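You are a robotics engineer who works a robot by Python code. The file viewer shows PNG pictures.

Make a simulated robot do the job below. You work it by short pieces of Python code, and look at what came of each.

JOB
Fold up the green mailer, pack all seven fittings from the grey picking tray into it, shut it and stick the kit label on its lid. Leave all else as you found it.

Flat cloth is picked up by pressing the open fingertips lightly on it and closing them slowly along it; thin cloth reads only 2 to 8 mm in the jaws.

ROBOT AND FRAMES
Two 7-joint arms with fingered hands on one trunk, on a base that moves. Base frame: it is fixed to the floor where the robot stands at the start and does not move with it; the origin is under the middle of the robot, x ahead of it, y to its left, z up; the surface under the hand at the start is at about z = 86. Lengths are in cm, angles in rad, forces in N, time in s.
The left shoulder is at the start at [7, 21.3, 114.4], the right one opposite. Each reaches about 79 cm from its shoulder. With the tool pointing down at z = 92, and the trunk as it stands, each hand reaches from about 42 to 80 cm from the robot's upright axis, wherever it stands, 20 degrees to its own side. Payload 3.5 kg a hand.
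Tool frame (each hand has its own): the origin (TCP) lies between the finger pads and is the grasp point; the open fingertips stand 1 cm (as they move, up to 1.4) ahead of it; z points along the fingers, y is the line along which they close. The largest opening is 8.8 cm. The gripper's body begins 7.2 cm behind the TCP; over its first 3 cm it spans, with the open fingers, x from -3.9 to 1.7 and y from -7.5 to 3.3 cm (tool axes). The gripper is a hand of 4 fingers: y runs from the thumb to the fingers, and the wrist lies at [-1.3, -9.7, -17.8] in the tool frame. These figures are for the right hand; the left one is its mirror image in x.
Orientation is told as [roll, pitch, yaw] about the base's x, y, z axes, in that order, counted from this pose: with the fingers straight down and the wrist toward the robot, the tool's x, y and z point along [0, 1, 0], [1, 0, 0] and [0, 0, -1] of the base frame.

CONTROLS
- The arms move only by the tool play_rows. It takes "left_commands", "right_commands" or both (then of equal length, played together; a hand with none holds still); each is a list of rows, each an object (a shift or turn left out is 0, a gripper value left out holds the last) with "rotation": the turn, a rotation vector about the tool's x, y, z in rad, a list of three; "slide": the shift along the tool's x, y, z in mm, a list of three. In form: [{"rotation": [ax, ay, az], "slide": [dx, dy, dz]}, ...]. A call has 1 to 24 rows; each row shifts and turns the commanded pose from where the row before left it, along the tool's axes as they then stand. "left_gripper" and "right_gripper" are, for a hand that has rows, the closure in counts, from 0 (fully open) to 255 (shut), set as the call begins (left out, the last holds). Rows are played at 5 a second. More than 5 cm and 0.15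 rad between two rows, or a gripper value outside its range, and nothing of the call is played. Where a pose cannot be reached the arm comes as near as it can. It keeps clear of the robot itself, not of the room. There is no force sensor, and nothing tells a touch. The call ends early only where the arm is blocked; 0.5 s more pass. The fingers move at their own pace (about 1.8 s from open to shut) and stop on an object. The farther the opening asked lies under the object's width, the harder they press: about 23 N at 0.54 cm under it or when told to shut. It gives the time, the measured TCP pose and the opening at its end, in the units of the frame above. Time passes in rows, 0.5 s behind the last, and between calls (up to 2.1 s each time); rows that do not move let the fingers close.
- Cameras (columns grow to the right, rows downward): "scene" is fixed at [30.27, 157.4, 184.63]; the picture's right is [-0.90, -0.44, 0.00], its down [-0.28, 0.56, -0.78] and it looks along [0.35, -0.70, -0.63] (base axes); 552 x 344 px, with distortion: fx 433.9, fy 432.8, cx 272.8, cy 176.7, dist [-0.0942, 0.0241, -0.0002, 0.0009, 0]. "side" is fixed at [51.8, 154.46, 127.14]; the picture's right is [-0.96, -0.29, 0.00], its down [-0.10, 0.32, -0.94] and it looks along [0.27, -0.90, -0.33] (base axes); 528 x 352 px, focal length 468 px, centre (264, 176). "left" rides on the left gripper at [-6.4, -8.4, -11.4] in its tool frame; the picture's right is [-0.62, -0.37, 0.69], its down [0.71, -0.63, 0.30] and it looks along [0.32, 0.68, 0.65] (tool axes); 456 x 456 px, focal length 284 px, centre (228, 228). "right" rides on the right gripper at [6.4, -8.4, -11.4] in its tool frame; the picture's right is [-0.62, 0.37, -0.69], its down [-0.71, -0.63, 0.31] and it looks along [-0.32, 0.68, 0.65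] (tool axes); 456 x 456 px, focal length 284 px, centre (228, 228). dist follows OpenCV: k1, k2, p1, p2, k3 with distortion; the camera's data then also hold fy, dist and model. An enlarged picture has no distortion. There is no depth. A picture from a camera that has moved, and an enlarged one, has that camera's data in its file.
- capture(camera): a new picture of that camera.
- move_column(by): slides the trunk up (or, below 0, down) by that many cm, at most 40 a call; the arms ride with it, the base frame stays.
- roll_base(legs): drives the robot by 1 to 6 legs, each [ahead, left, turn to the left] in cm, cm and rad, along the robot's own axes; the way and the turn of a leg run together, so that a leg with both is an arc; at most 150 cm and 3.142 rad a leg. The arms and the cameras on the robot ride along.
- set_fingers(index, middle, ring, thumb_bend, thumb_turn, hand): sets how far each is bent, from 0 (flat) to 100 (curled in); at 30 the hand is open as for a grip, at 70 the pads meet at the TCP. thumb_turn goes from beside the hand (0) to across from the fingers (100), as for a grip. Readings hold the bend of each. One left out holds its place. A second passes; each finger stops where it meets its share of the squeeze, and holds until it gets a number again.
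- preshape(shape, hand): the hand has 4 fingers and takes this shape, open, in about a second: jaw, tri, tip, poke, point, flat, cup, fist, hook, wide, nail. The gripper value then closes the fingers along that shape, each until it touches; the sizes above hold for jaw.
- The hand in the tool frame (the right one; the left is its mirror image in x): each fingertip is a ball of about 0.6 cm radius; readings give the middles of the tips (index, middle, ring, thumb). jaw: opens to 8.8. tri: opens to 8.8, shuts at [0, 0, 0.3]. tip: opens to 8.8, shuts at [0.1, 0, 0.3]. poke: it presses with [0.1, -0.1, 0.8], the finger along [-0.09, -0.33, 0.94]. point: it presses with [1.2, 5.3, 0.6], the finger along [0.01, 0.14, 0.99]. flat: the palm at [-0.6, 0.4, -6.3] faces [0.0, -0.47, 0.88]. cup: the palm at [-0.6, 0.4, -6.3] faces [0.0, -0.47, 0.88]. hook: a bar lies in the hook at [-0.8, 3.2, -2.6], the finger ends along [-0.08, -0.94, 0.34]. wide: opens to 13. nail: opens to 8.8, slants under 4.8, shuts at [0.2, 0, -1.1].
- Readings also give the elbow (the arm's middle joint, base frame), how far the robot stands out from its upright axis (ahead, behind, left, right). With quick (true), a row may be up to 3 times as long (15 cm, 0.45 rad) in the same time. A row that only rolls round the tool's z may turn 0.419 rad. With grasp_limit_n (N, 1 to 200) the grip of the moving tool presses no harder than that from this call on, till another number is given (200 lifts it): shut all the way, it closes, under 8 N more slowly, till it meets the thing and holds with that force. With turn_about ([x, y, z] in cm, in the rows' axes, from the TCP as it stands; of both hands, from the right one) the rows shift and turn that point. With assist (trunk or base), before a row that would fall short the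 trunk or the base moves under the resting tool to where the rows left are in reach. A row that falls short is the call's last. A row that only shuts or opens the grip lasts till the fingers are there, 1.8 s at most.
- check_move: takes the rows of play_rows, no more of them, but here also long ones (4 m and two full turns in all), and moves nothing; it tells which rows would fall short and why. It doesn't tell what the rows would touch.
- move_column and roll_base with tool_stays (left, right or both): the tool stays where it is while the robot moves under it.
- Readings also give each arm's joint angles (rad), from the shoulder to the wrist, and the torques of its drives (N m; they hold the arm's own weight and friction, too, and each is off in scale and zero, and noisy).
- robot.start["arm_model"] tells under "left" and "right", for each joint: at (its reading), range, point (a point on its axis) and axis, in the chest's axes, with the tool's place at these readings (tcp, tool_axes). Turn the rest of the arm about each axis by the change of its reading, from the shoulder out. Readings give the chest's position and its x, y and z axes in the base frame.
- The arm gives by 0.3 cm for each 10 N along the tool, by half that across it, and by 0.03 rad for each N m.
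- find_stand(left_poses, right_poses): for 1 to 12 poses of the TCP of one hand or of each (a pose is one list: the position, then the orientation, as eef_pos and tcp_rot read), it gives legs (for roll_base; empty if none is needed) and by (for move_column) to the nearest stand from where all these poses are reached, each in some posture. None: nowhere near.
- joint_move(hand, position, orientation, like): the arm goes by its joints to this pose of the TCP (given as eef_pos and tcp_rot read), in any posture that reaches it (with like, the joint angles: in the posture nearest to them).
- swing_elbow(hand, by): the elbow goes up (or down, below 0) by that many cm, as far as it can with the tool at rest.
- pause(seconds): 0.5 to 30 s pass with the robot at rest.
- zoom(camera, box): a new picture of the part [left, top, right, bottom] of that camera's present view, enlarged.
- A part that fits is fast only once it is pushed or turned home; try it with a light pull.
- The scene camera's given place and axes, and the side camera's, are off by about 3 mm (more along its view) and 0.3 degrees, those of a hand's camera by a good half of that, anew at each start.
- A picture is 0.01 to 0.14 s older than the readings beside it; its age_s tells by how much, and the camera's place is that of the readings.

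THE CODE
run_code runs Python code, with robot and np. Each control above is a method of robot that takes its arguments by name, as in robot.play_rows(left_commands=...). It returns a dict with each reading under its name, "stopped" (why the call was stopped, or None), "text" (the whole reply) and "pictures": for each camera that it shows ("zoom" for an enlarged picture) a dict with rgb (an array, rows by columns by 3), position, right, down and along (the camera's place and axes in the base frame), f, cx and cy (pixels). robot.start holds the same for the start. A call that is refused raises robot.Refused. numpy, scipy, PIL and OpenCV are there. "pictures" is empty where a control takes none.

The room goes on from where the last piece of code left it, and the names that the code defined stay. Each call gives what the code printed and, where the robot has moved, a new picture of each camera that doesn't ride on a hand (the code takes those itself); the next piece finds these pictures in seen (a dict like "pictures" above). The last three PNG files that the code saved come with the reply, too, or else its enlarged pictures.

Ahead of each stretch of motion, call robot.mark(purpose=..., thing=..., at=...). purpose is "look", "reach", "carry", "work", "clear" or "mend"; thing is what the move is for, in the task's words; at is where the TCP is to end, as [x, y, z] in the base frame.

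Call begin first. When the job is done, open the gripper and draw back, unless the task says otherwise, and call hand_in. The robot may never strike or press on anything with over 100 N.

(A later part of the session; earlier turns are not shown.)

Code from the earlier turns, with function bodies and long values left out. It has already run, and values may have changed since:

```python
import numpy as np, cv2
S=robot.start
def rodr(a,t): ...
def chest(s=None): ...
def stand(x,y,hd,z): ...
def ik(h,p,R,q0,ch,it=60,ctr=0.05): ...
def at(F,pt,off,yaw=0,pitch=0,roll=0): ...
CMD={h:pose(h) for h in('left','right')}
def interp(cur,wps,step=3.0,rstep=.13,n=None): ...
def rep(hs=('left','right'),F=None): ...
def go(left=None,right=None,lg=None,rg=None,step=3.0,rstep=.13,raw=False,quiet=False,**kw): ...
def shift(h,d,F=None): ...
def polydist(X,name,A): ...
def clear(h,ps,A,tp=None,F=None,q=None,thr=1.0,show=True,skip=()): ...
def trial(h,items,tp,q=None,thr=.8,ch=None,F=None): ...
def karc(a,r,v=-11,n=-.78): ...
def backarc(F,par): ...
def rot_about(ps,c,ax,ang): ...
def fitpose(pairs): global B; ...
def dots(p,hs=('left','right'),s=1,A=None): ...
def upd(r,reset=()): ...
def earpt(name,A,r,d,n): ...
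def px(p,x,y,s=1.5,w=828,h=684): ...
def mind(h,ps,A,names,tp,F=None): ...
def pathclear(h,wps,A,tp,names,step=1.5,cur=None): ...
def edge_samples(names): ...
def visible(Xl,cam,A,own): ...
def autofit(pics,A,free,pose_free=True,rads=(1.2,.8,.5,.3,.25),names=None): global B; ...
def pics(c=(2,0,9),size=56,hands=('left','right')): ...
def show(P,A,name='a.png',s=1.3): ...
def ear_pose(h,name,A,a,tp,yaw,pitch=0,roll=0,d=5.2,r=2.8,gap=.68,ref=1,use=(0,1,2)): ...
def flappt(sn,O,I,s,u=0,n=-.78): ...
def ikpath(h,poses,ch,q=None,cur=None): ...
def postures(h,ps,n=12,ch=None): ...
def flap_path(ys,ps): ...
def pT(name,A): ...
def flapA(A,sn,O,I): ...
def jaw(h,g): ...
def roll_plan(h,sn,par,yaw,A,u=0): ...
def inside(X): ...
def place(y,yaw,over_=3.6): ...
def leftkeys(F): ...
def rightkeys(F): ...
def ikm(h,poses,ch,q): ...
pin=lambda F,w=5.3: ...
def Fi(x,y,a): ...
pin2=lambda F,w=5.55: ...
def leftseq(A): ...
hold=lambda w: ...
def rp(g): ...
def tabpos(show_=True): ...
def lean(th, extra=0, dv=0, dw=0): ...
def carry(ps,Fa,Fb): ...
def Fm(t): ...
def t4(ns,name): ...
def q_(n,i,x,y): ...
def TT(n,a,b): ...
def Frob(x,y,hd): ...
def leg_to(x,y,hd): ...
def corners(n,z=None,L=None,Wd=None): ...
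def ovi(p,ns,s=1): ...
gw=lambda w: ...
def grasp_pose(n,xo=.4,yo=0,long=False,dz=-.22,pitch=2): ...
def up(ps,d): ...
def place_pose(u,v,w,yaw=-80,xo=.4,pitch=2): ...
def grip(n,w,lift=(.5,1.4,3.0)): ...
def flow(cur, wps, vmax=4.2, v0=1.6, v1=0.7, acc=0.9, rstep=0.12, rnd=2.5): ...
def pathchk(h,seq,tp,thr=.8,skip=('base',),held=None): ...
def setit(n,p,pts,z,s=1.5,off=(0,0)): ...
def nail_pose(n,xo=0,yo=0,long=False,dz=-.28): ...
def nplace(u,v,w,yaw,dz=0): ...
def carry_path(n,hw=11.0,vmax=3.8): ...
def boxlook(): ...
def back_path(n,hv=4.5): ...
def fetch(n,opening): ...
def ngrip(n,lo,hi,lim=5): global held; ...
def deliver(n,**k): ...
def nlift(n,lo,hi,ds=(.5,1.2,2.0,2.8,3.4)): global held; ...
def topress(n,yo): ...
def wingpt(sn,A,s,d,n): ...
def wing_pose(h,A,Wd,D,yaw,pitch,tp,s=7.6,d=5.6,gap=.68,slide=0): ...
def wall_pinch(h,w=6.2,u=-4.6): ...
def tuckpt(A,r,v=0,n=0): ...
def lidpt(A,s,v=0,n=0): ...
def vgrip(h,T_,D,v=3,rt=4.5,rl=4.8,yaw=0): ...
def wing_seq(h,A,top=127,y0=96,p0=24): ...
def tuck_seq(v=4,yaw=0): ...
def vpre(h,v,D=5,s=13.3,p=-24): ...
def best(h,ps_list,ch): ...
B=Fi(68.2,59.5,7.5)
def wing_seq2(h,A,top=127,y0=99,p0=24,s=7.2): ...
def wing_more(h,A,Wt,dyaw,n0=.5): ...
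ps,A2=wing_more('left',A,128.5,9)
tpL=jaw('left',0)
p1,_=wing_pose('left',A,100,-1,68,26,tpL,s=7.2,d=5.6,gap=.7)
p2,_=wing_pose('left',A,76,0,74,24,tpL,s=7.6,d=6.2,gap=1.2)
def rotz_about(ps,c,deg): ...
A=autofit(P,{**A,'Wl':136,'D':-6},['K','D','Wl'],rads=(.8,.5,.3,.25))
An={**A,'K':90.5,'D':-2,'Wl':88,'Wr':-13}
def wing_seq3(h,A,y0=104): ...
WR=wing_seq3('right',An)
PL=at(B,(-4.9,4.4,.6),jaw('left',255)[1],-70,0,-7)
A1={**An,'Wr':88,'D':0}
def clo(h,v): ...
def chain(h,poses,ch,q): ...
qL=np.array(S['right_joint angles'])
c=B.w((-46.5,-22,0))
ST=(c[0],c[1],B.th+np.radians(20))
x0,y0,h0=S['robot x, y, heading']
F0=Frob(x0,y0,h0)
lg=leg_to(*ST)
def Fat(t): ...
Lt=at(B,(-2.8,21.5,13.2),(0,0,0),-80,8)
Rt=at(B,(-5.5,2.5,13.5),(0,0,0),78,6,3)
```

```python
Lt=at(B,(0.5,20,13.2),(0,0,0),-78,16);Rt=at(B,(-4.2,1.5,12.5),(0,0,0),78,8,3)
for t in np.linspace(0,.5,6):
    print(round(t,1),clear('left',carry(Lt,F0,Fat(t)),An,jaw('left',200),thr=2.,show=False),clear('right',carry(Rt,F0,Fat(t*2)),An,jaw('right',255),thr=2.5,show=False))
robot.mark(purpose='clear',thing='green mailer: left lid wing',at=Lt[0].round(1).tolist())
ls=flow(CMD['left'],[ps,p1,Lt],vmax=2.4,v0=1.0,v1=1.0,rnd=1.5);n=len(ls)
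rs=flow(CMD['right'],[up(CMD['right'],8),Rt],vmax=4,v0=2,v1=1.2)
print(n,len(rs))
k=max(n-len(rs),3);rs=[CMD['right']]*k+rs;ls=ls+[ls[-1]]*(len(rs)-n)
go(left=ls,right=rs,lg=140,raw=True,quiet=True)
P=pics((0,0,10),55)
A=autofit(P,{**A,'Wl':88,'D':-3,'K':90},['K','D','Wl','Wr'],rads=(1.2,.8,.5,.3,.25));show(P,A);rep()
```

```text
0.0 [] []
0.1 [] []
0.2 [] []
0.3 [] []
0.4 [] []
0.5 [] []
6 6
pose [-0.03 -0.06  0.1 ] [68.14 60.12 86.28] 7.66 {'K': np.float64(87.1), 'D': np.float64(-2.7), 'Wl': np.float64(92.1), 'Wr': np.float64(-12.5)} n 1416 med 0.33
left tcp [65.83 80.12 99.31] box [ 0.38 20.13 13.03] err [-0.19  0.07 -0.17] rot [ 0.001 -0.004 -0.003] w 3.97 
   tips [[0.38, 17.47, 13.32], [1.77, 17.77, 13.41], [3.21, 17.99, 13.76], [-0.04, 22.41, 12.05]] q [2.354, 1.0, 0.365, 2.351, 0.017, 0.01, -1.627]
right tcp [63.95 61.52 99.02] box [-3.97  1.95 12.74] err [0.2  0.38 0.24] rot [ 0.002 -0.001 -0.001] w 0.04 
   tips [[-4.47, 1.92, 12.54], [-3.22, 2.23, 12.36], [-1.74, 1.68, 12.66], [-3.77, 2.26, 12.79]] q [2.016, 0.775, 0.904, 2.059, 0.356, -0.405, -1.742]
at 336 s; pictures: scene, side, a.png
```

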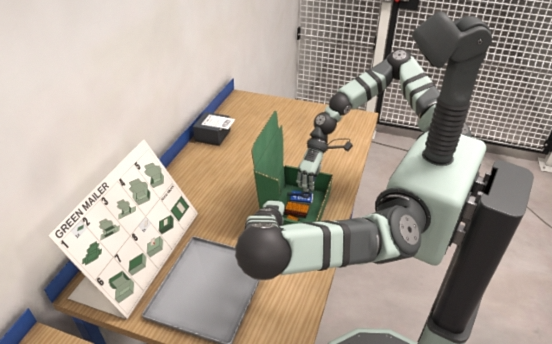

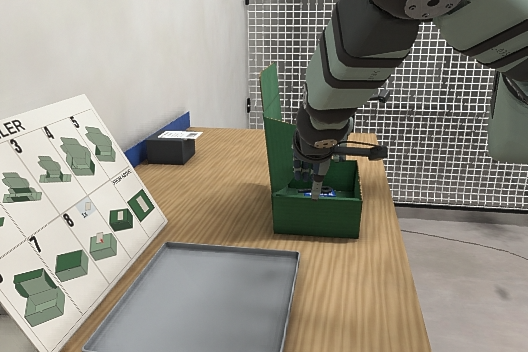

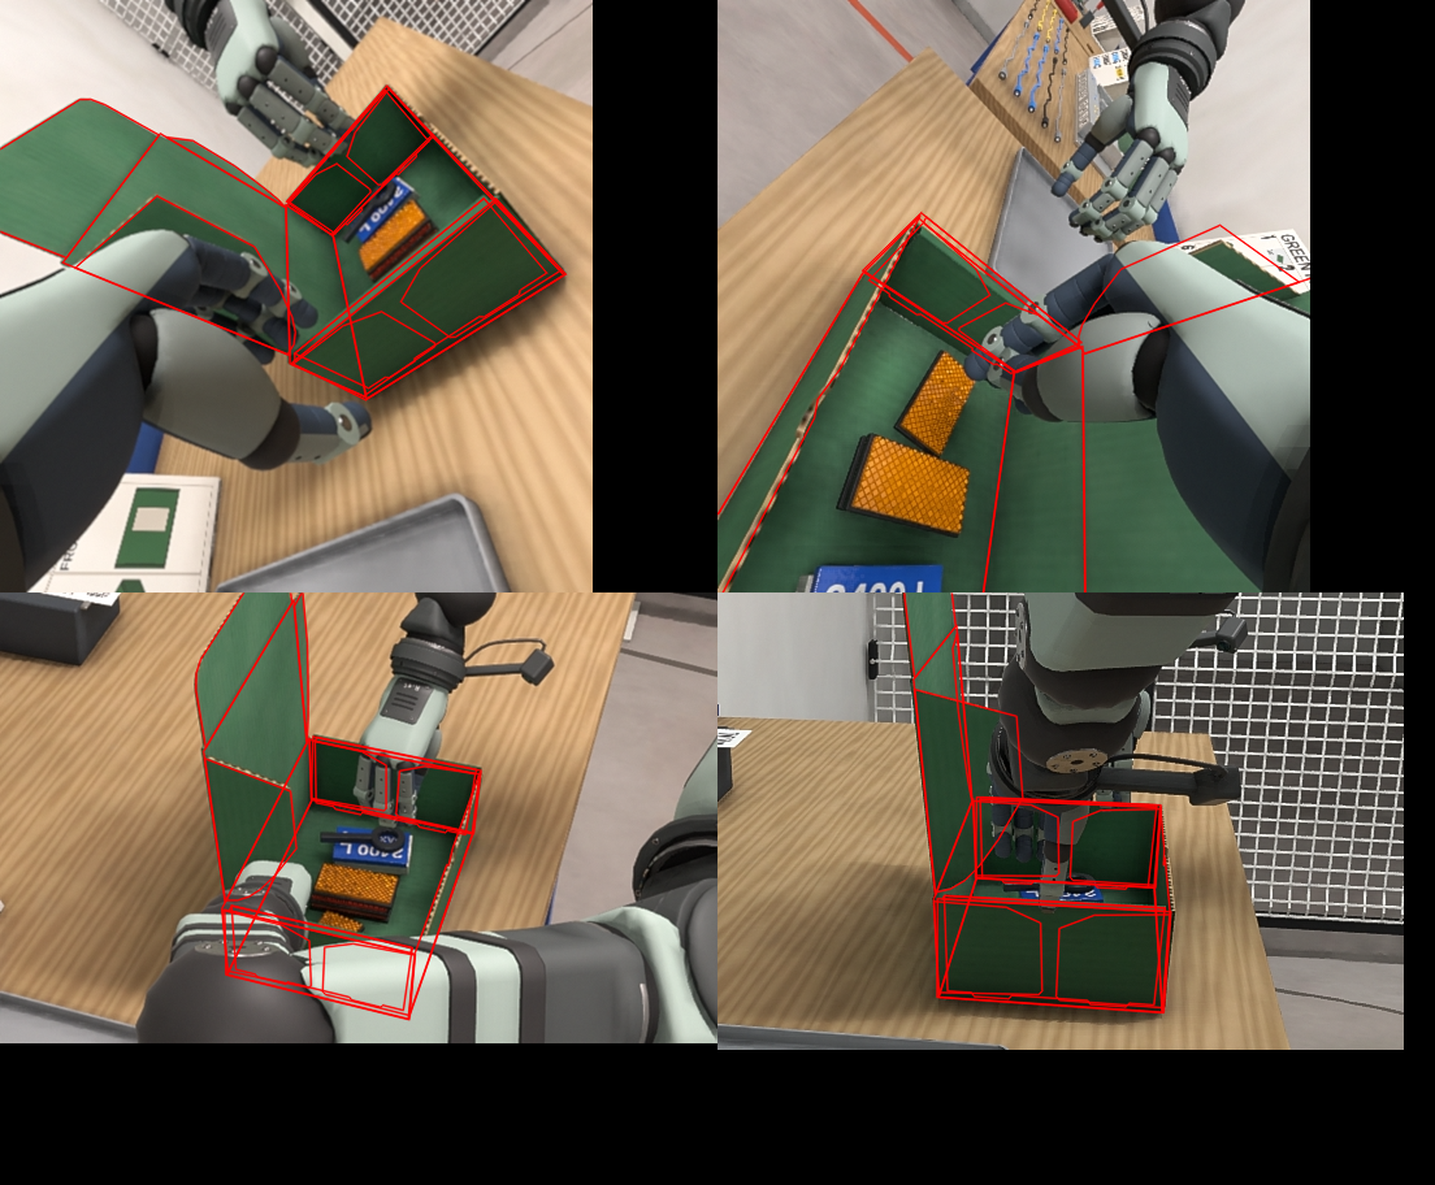

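```python
robot.mark(purpose='reach',thing='green mailer: right lid wing',at=carry(CMD['right'],F0,Fat(1))[0].round(1).tolist())
r=upd(robot.roll_base(legs=[leg_to(*ST)]),reset=('left','right'));print(r['stopped'],S['robot x, y, heading'])
P=pics((0,0,10),55)
A=autofit(P,A,['K','D','Wl','Wr','T'],rads=(1.0,.8,.5,.3,.25));show(P,A);rep()
```

```text
None [24.1, 32.57, 0.462]
pose [-0.06 -0.16  0.32] [68.1  59.95 86.28] 7.98 {'K': np.float64(85.7), 'D': np.float64(-1.7), 'Wl': np.float64(92.1), 'Wr': np.float64(-9.8), 'T': np.float64(1.3)} n 1500 med 0.3
left tcp [53.68 61.05 99.24] box [-14.13   3.09  12.96] err [0. 0. 0.] rot [0. 0. 0.] w 3.97 
   tips [[-12.67, 0.86, 13.24], [-11.67, 1.87, 13.34], [-10.58, 2.84, 13.7], [-15.72, 4.77, 11.98]] q [2.354, 1.0, 0.365, 2.351, 0.017, 0.012, -1.628]
right tcp [62.13 44.32 99.01] box [ -8.08 -14.65  12.73] err [0. 0. 0.] rot [0. 0. 0.] w 0.04 
   tips [[-8.49, -14.95, 12.54], [-7.61, -14.01, 12.35], [-6.07, -13.66, 12.65], [-8.09, -14.28, 12.78]] q [2.016, 0.775, 0.904, 2.059, 0.356, -0.403, -1.742]
at 339 s; pictures: scene, side, a.png
```

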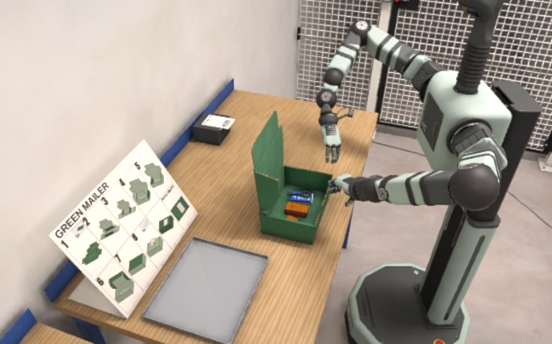

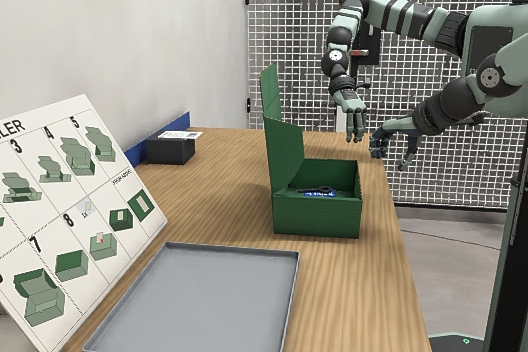

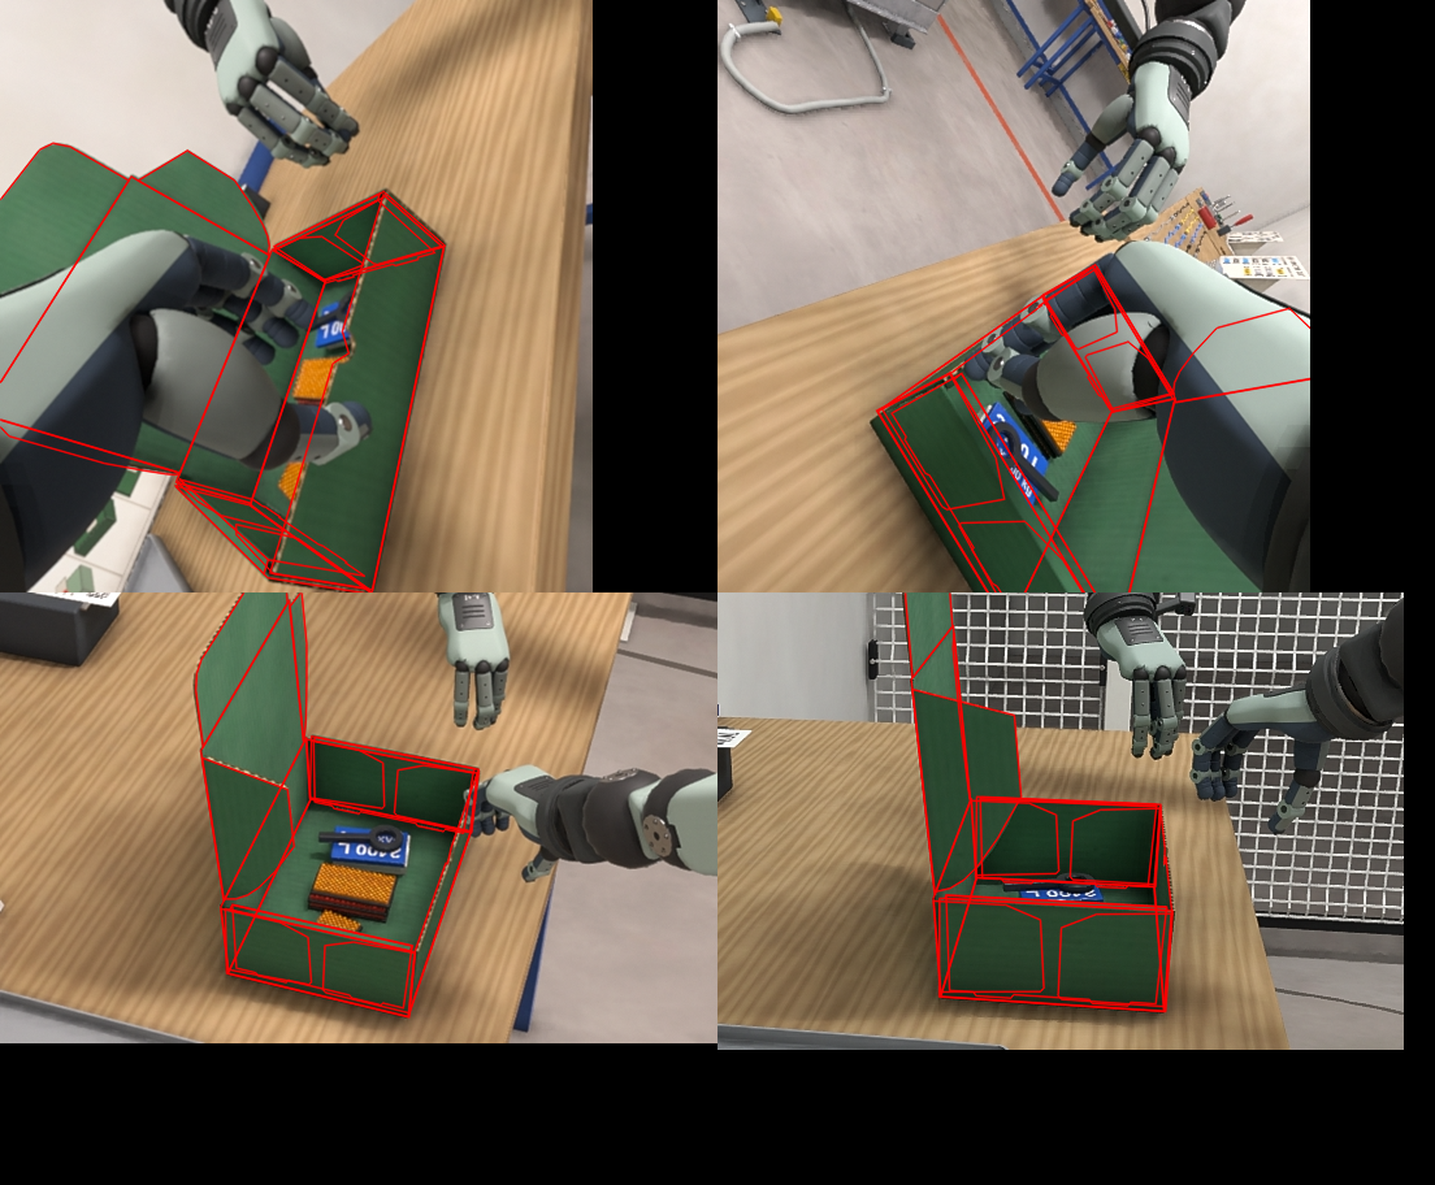

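```python
tpR=jaw('right',0);tl=jaw('left',255)
WR=wing_seq3('right',{**A,'K':89,'D':-3.5,'Wr':-11.5},y0=104)
w0,_=wing_pose('right',A,-11.5,A['D'],104,24,tpR,s=7.2,d=5.7,gap=1.6);w1,_=wing_pose('right',A,-11.5,A['D'],104,24,tpR,s=7.2,d=5.7,gap=.68)
PL=at(B,(-4.7,4.6,.6),tl[1],-72,0,-7)
print(B.l(w0[0]),B.l(w0[0]+tpR@w0[1].T).round(1).tolist())
rs=flow(CMD['right'],[at(B,(4,-26.2,13.2),(0,0,0),108,18),at(B,(14.2,-26.6,13.3),(0,0,0),105,24),w0],v1=1.0)
pathchk('right',rs,tpR,thr=1.6)
ls=flow(CMD['left'],[up(PL,11),up(PL,.2)],v1=.7)
pathchk('left',ls,tl,thr=1.6);pathchk('left',ls[:5],jaw('left',140),thr=1.6)
trial('right',WR[2:],tpR,q=chain('right',[CMD['right'],w0],chest(),np.array(S['right_joint angles']))[1])
print(B.l(PL[0]+tl@PL[1].T).round(1).tolist())
```

```text
[ 13.839652   -21.26049082  12.89855063] [[12.2, -17.0, 14.7], [13.6, -16.5, 14.7], [15.0, -16.3, 14.9], [15.0, -25.7, 10.8]]
11 rows, ik 0.49 {'Wr:idxT': 1.4, 'Wr:idx2': 0.8, 'Wr:idx1': 0.7}
11 rows, ik 0.23 {'F:th2': 1.5, 'F:th1': 1.3, 'table:midT': 0.5}
5 rows, ik 0.23 {}
W12 ik 0.0/1.00 ['Wr:idxT -0.1']
W27 ik 0.0/0.87 ['Wr:idxT -0.1']
W45 ik 0.0/0.73 ['Wr:idxT -0.1']
W65 ik 0.0/0.62 ['Wr:idxT -0.2']
W85 ik 0.0/0.53 ['Wr:idxT -0.3']
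W105 ik 0.0/0.44 ['Wr:midT -0.4']
W125 ik 0.0/0.36 ['Wr:ringT -0.6']
W137 ik 0.0/0.33 ['Wr:midT -0.7']
[[-6.0, 4.2, 0.8], [-4.7, 4.6, 0.6], [-3.3, 5.0, 0.7], [-6.0, 5.6, 0.7]]
at 339 s; pictures: none, as the robot has not moved
```

```python
w0,_=wing_pose('right',A,-11.5,A['D'],106,24,tpR,s=7.2,d=5.7,gap=1.7)
rs=flow(CMD['right'],[at(B,(4,-26.6,13.2),(0,0,0),108,18),at(B,(15,-27,13.3),(0,0,0),106,24),w0],v1=1.0)
ls=flow(CMD['left'],[up(PL,11),up(PL,-.3)],v1=.6);n=max(len(rs),len(ls));rs+=[rs[-1]]*(n-len(rs));ls+=[ls[-1]]*(n-len(ls))
robot.mark(purpose='reach',thing='green mailer: right lid wing',at=w0[0].round(1).tolist())
go(left=ls,right=rs,lg=255,rg=0,raw=True)
P=pics((0,0,10),55)
A=autofit(P,A,['K','D','Wl','Wr','T'],rads=(1.0,.8,.5,.3,.25));show(P,A)
```

```text
left tcp [61.84 64.17 87.35] box [-5.61  5.05  1.07] err [0.09 0.14 0.36] rot [-0.005 -0.003  0.001] w 0.0 
   tips [[-6.07, 4.91, 0.98], [-4.7, 5.29, 0.76], [-3.43, 5.57, 0.82], [-5.45, 5.09, 1.08]] q [1.855, 0.414, 0.485, 1.508, -0.047, -0.627, -1.698]
right tcp [84.99 41.   99.12] box [ 14.1  -21.11  12.84] err [ 0.01  0.07 -0.05] rot [0.003 0.001 0.005] w 8.74 
   tips [[12.33, -16.81, 14.63], [13.73, -16.35, 14.65], [15.04, -16.07, 14.86], [15.36, -25.38, 10.73]] q [1.681, 0.71, 0.972, 1.019, 0.079, -1.169, -1.908]
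pose [ 0.07 -0.03 -0.09] [68.17 59.93 86.28] 7.89 {'K': np.float64(86.5), 'D': np.float64(-2.9), 'Wl': np.float64(90.5), 'Wr': np.float64(-11.7), 'T': np.float64(-0.3)} n 1395 med 0.41
at 341 s; pictures: scene, side, a.png
```

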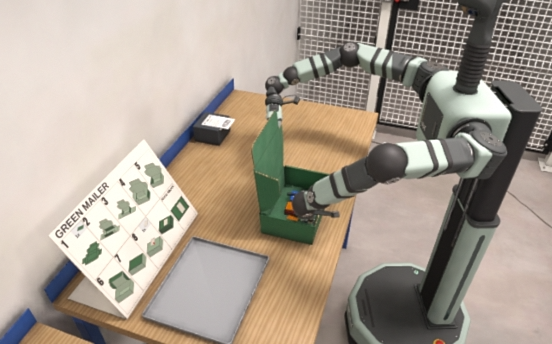

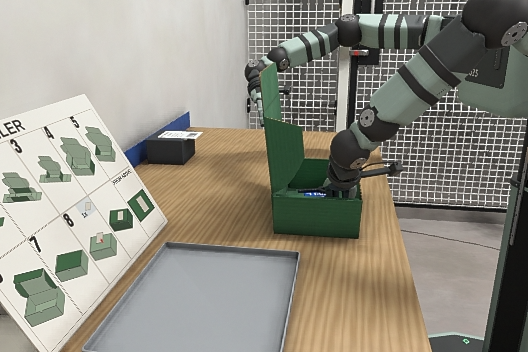

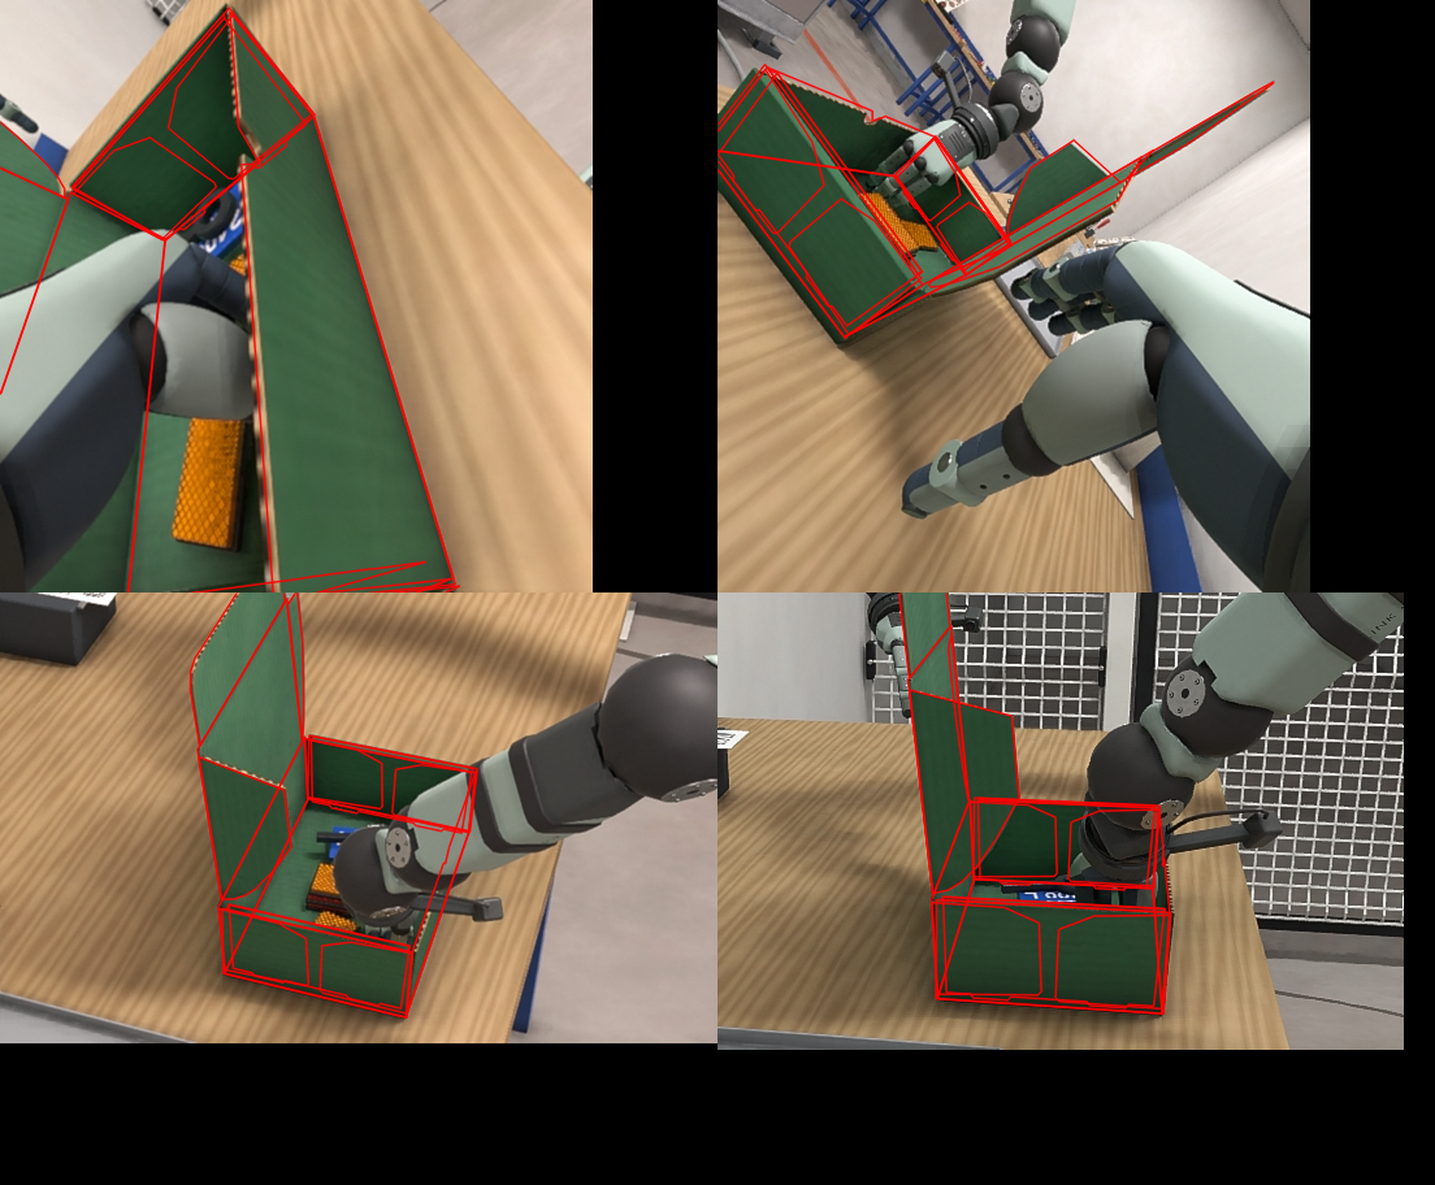

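```python
WR=wing_seq3('right',{**A,'K':91.5,'D':-3,'Wr':-11.5},y0=104)
w1,_=wing_pose('right',A,-11.5,A['D'],105,24,tpR,s=7.2,d=5.7,gap=.6)
robot.mark(purpose='work',thing='green mailer: right lid wing',at=WR[-1][1][0].round(1).tolist())
rs=interp(CMD['right'],[w1]+[w[1] for w in WR[2:8]],1.1,.1);Ld=shift('left',(0,0,-.7))
ls=[shift('left',(0,0,-.4))]+[Ld]*(len(rs)-1)
go(left=ls,right=rs,raw=True,quiet=True)
P=pics((0,0,10),55)
A=autofit(P,{**A,'Wr':104,'D':-1,'K':91},['K','D','Wl','Wr'],rads=(1.2,.8,.5,.3,.25));show(P,A);rep()
```

```text
pose [-0.02 -0.   -0.21] [68.15 59.92 86.28] 7.68 {'K': np.float64(90.3), 'D': np.float64(2.8), 'Wl': np.float64(91.9), 'Wr': np.float64(109.6)} n 1514 med 0.4
left tcp [61.92 64.05 87.29] box [-5.62  4.92  1.01] err [0.15 0.01 1.  ] rot [-0.001 -0.01  -0.002] w 0.0 
   tips [[-6.09, 4.85, 0.88], [-4.86, 5.19, 0.73], [-3.43, 5.5, 0.67], [-5.46, 4.86, 0.95]] q [1.869, 0.408, 0.485, 1.506, -0.045, -0.634, -1.693]
right tcp [71.78 44.89 99.43] box [  1.59 -15.38  13.15] err [-0.19 -0.17  0.11] rot [0.003 0.001 0.002] w 8.75 
   tips [[2.31, -10.96, 15.1], [3.84, -11.34, 15.06], [5.11, -11.74, 15.32], [0.35, -19.59, 10.89]] q [1.792, 1.08, 1.005, 2.117, 0.093, 0.08, -1.639]
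at 345 s; pictures: scene, side, a.png
```

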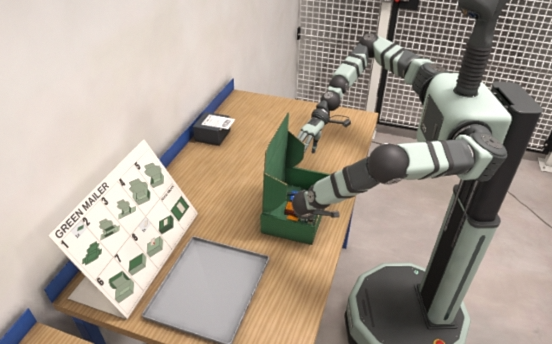

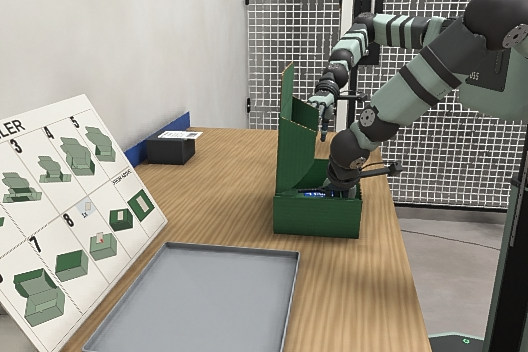

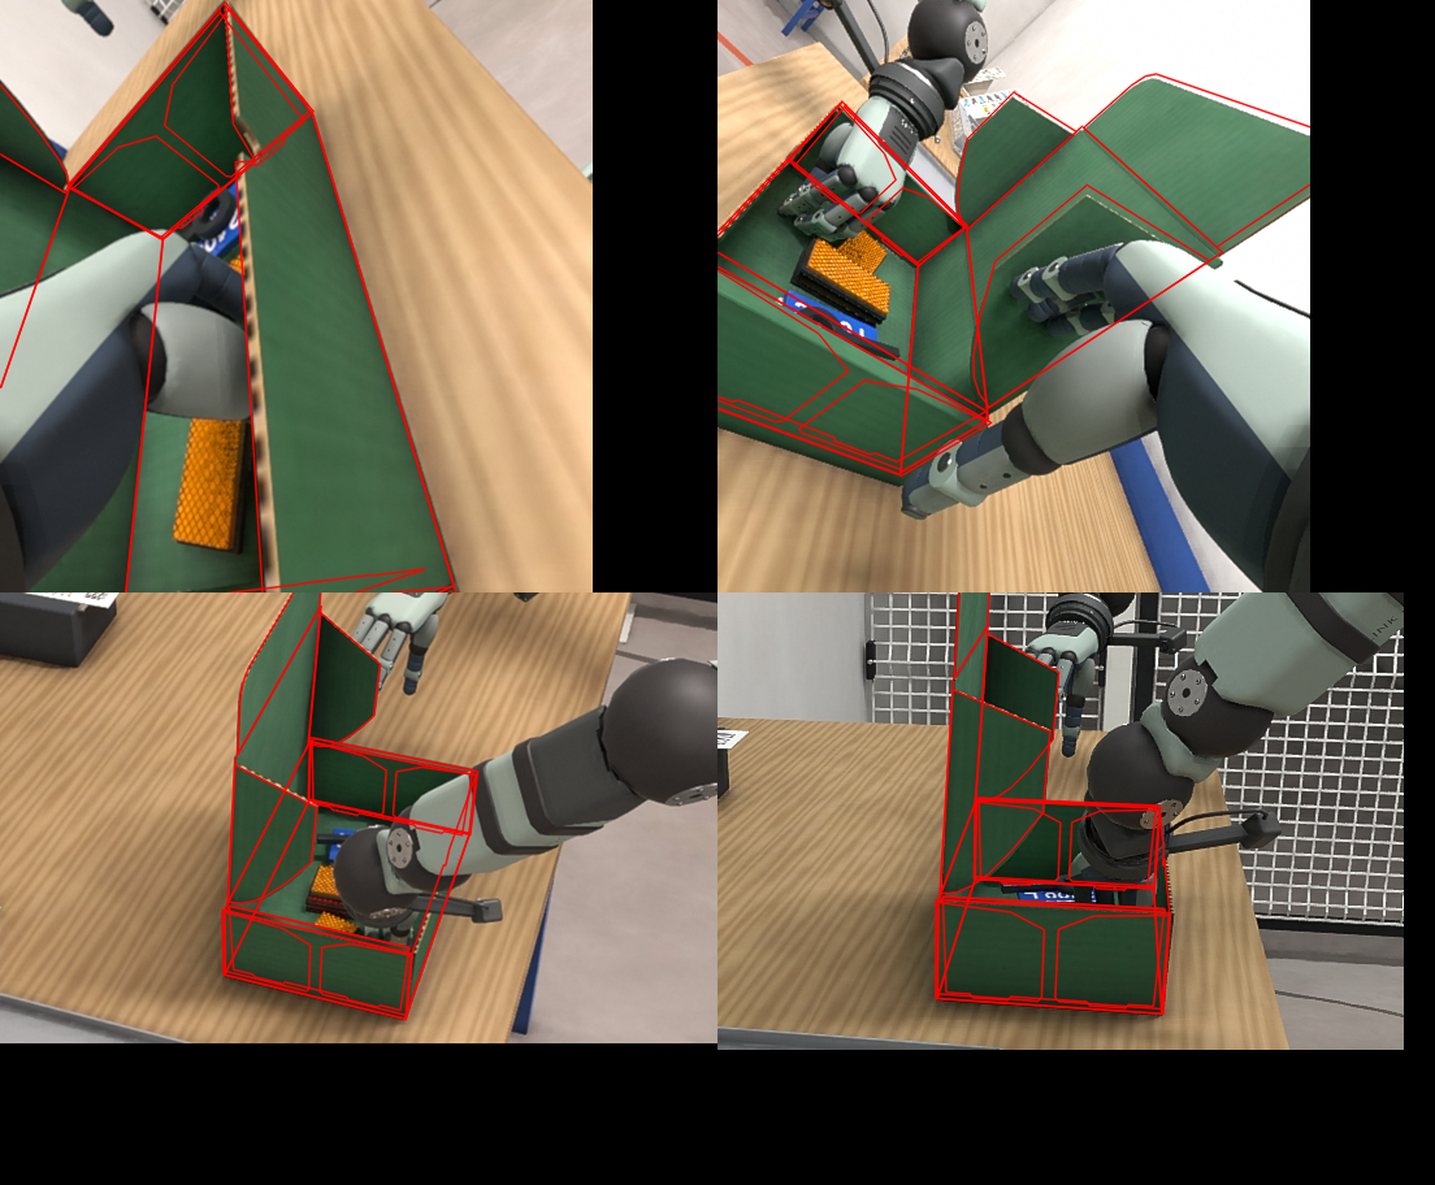

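```python
mid=interp(WR[8][1],[WR[9][1]],n=2)[0]
go(right=[WR[8][1],mid],step=.9,rstep=.09,quiet=True)
P=pics((0,0,10),55)
A=autofit(P,{**A,'Wr':131,'D':-4,'K':90},['K','D','Wl','Wr'],rads=(1.2,.8,.5,.3,.25));show(P,A);rep(['right'])
```

```text
pose [0.24 0.09 1.25] [68.38 60.05 86.28] 8.93 {'K': np.float64(89.3), 'D': np.float64(-3.8), 'Wl': np.float64(91.3), 'Wr': np.float64(133.0)} n 1439 med 0.4
right tcp [71.9  47.76 99.71] box [  1.57 -12.68  13.43] err [-0.06 -0.18 -0.06] rot [-0.001  0.    -0.007] w 8.81 
   tips [[3.68, -8.63, 15.43], [4.99, -9.36, 15.2], [6.02, -10.24, 15.59], [-0.86, -16.34, 11.18]] q [1.775, 0.948, 1.031, 2.213, 0.105, 0.536, -1.428]
at 346 s; pictures: scene, side, a.png
```

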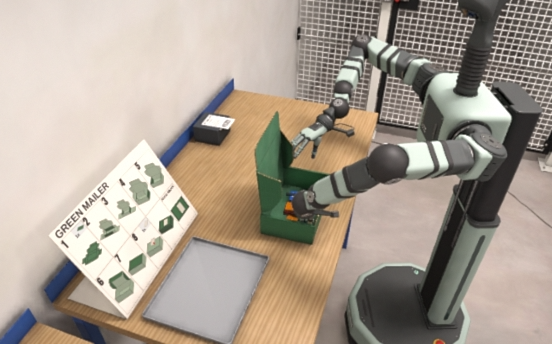

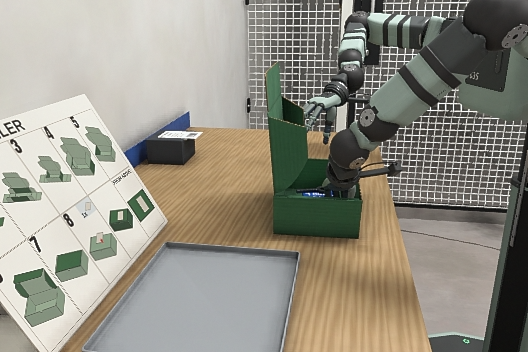

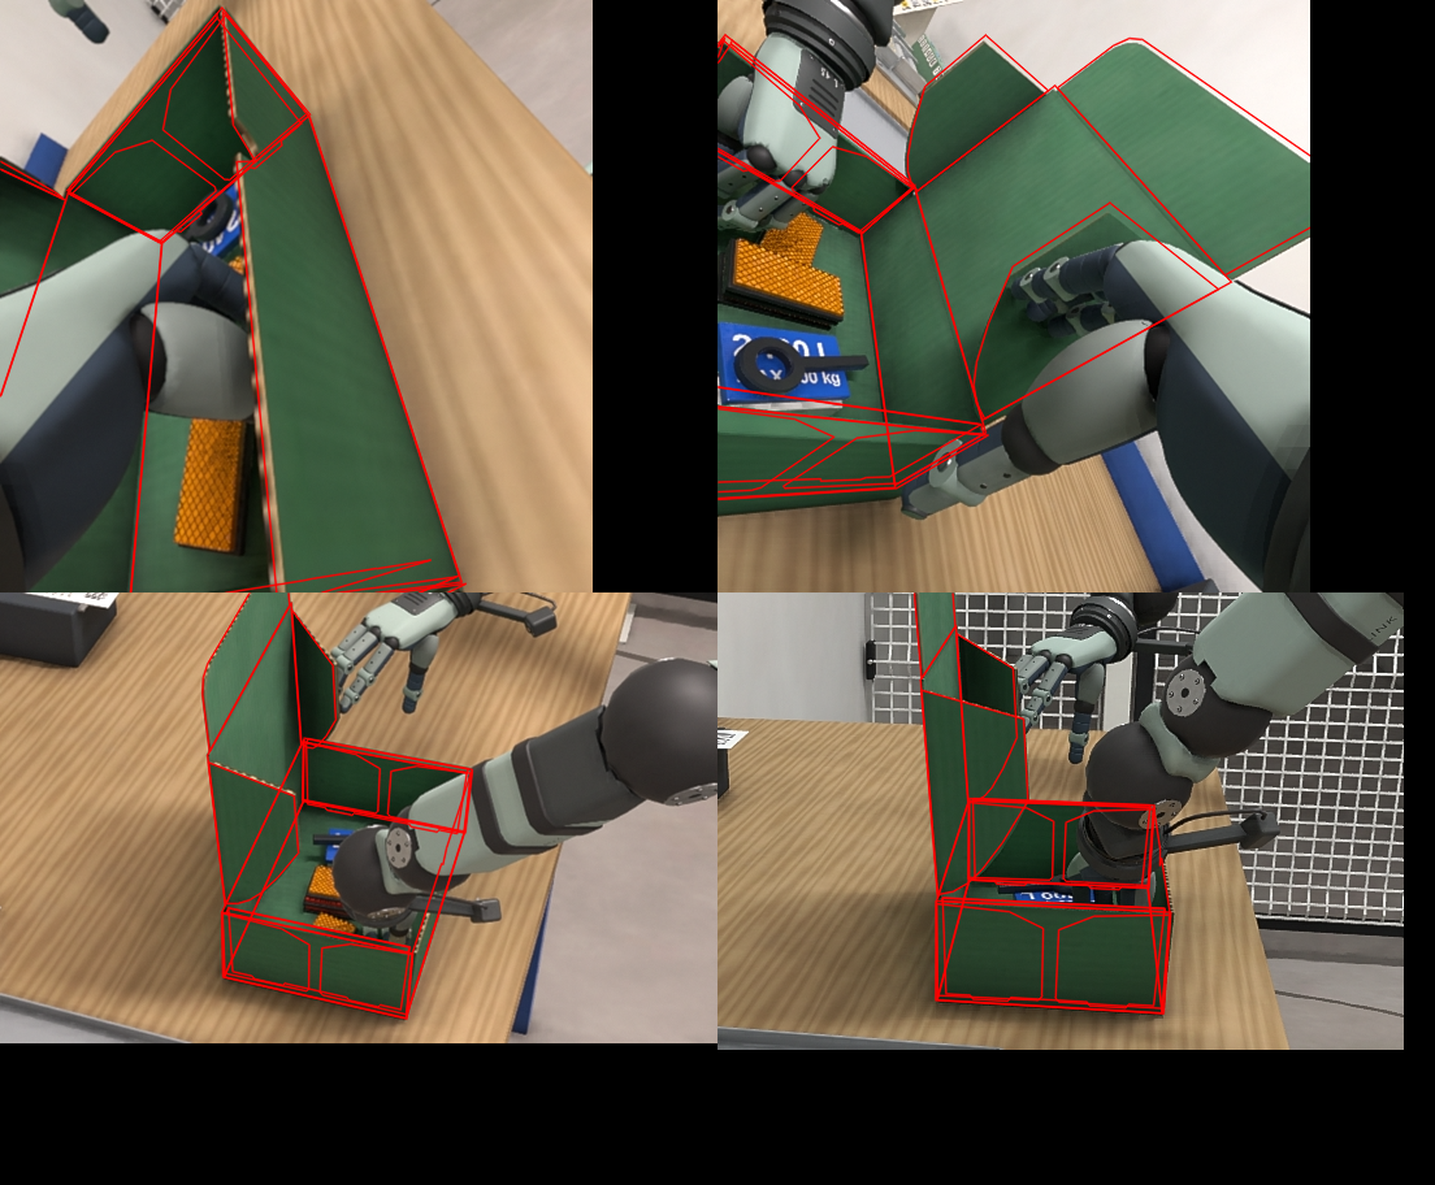

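```python
c0=wingpt('r',A,7.2,0,0)
pz=rotz_about(CMD['right'],c0,-3);pz=(pz[0]+B.R@np.array([.15,.35,0]),pz[1])
go(right=[pz],step=.5,quiet=True)
P=pics((0,0,10),55)
A=autofit(P,{**A,'Wr':136},['K','D','Wl','Wr'],rads=(.8,.5,.3,.25));show(P,A)
```

```text
pose [-0.01  0.05 -0.08] [68.36 60.09 86.28] 8.85 {'K': np.float64(87.1), 'D': np.float64(-3.8), 'Wl': np.float64(91.5), 'Wr': np.float64(136.1)} n 1444 med 0.38
at 347 s; pictures: scene, side, a.png
```

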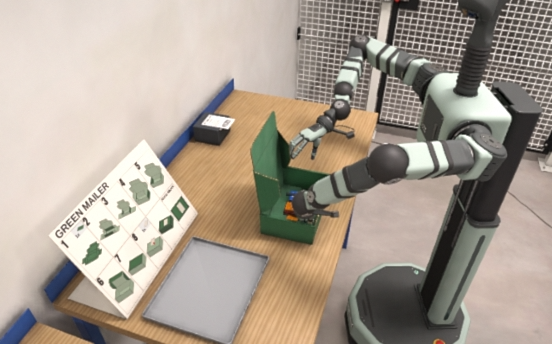

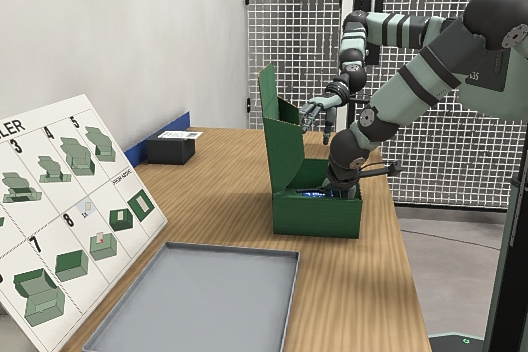

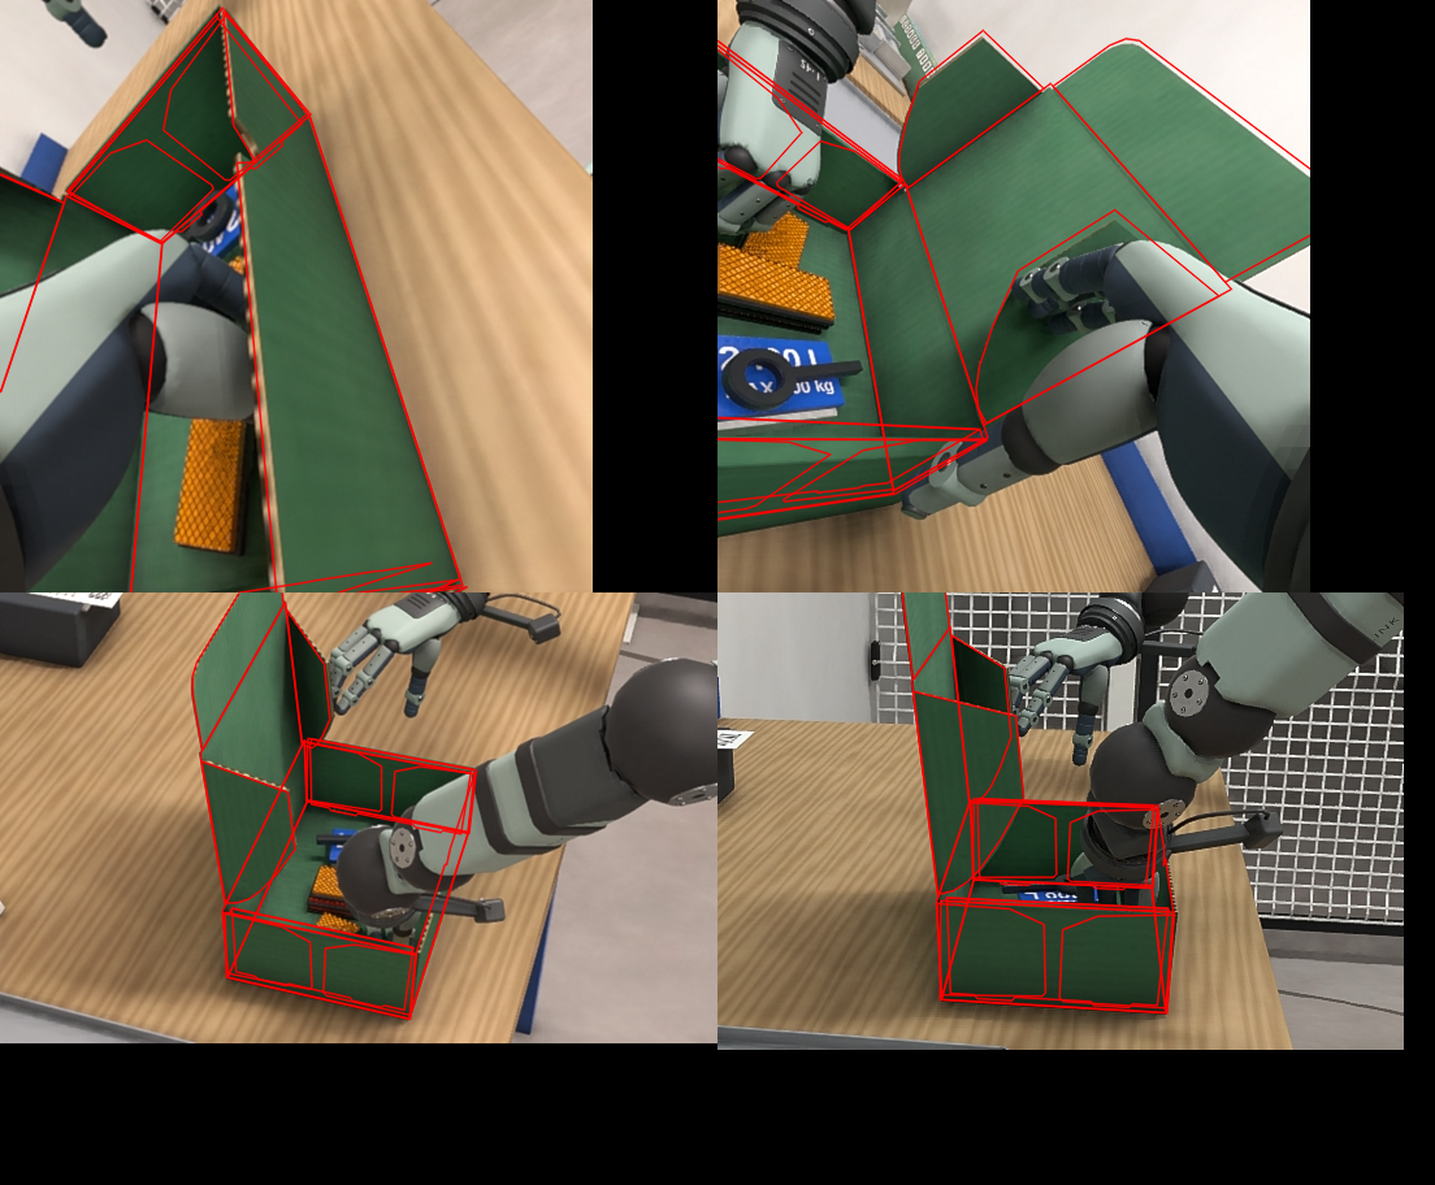

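```python
Rt=at(B,(-0.5,-21.5,13.4),(0,0,0),80,16)
robot.mark(purpose='clear',thing='green mailer: right lid wing',at=Rt[0].round(1).tolist())
p1,_=wing_pose('right',A,100,-3,68,26,tpR,s=7.2,d=5.7,gap=.7)
go(right=flow(CMD['right'],[WR[8][1],p1,Rt],vmax=2.4,v0=1.0,v1=1.0,rnd=1.5),raw=True,quiet=True)
P=pics((0,0,10),55)
A=autofit(P,{**A,'Wr':90},['K','D','Wl','Wr','T'],rads=(1.2,.8,.5,.3,.25));show(P,A);rep()
```

```text
pose [ 0.04 -0.16  0.09] [68.42 59.94 86.28] 8.94 {'K': np.float64(86.9), 'D': np.float64(-1.5), 'Wl': np.float64(90.5), 'Wr': np.float64(93.1), 'T': np.float64(0.5)} n 1653 med 0.37
left tcp [62.02 64.16 87.28] box [-5.67  5.16  1.  ] err [0.27 0.1  0.99] rot [-0.001 -0.011 -0.002] w 0.0 
   tips [[-6.14, 5.1, 0.87], [-4.89, 5.33, 0.7], [-3.46, 5.7, 0.67], [-5.5, 5.04, 1.0]] q [1.868, 0.408, 0.485, 1.504, -0.045, -0.632, -1.693]
right tcp [71.16 38.75 99.49] box [ -0.59 -21.36  13.21] err [-0.01 -0.02 -0.19] rot [-0.003 -0.002 -0.005] w 8.77 
   tips [[-0.18, -16.59, 14.37], [1.21, -16.71, 14.36], [2.53, -17.01, 14.56], [-1.41, -26.0, 11.77]] q [1.998, 1.185, 0.932, 2.128, 0.368, -0.155, -1.679]
at 349 s; pictures: scene, side, a.png
```

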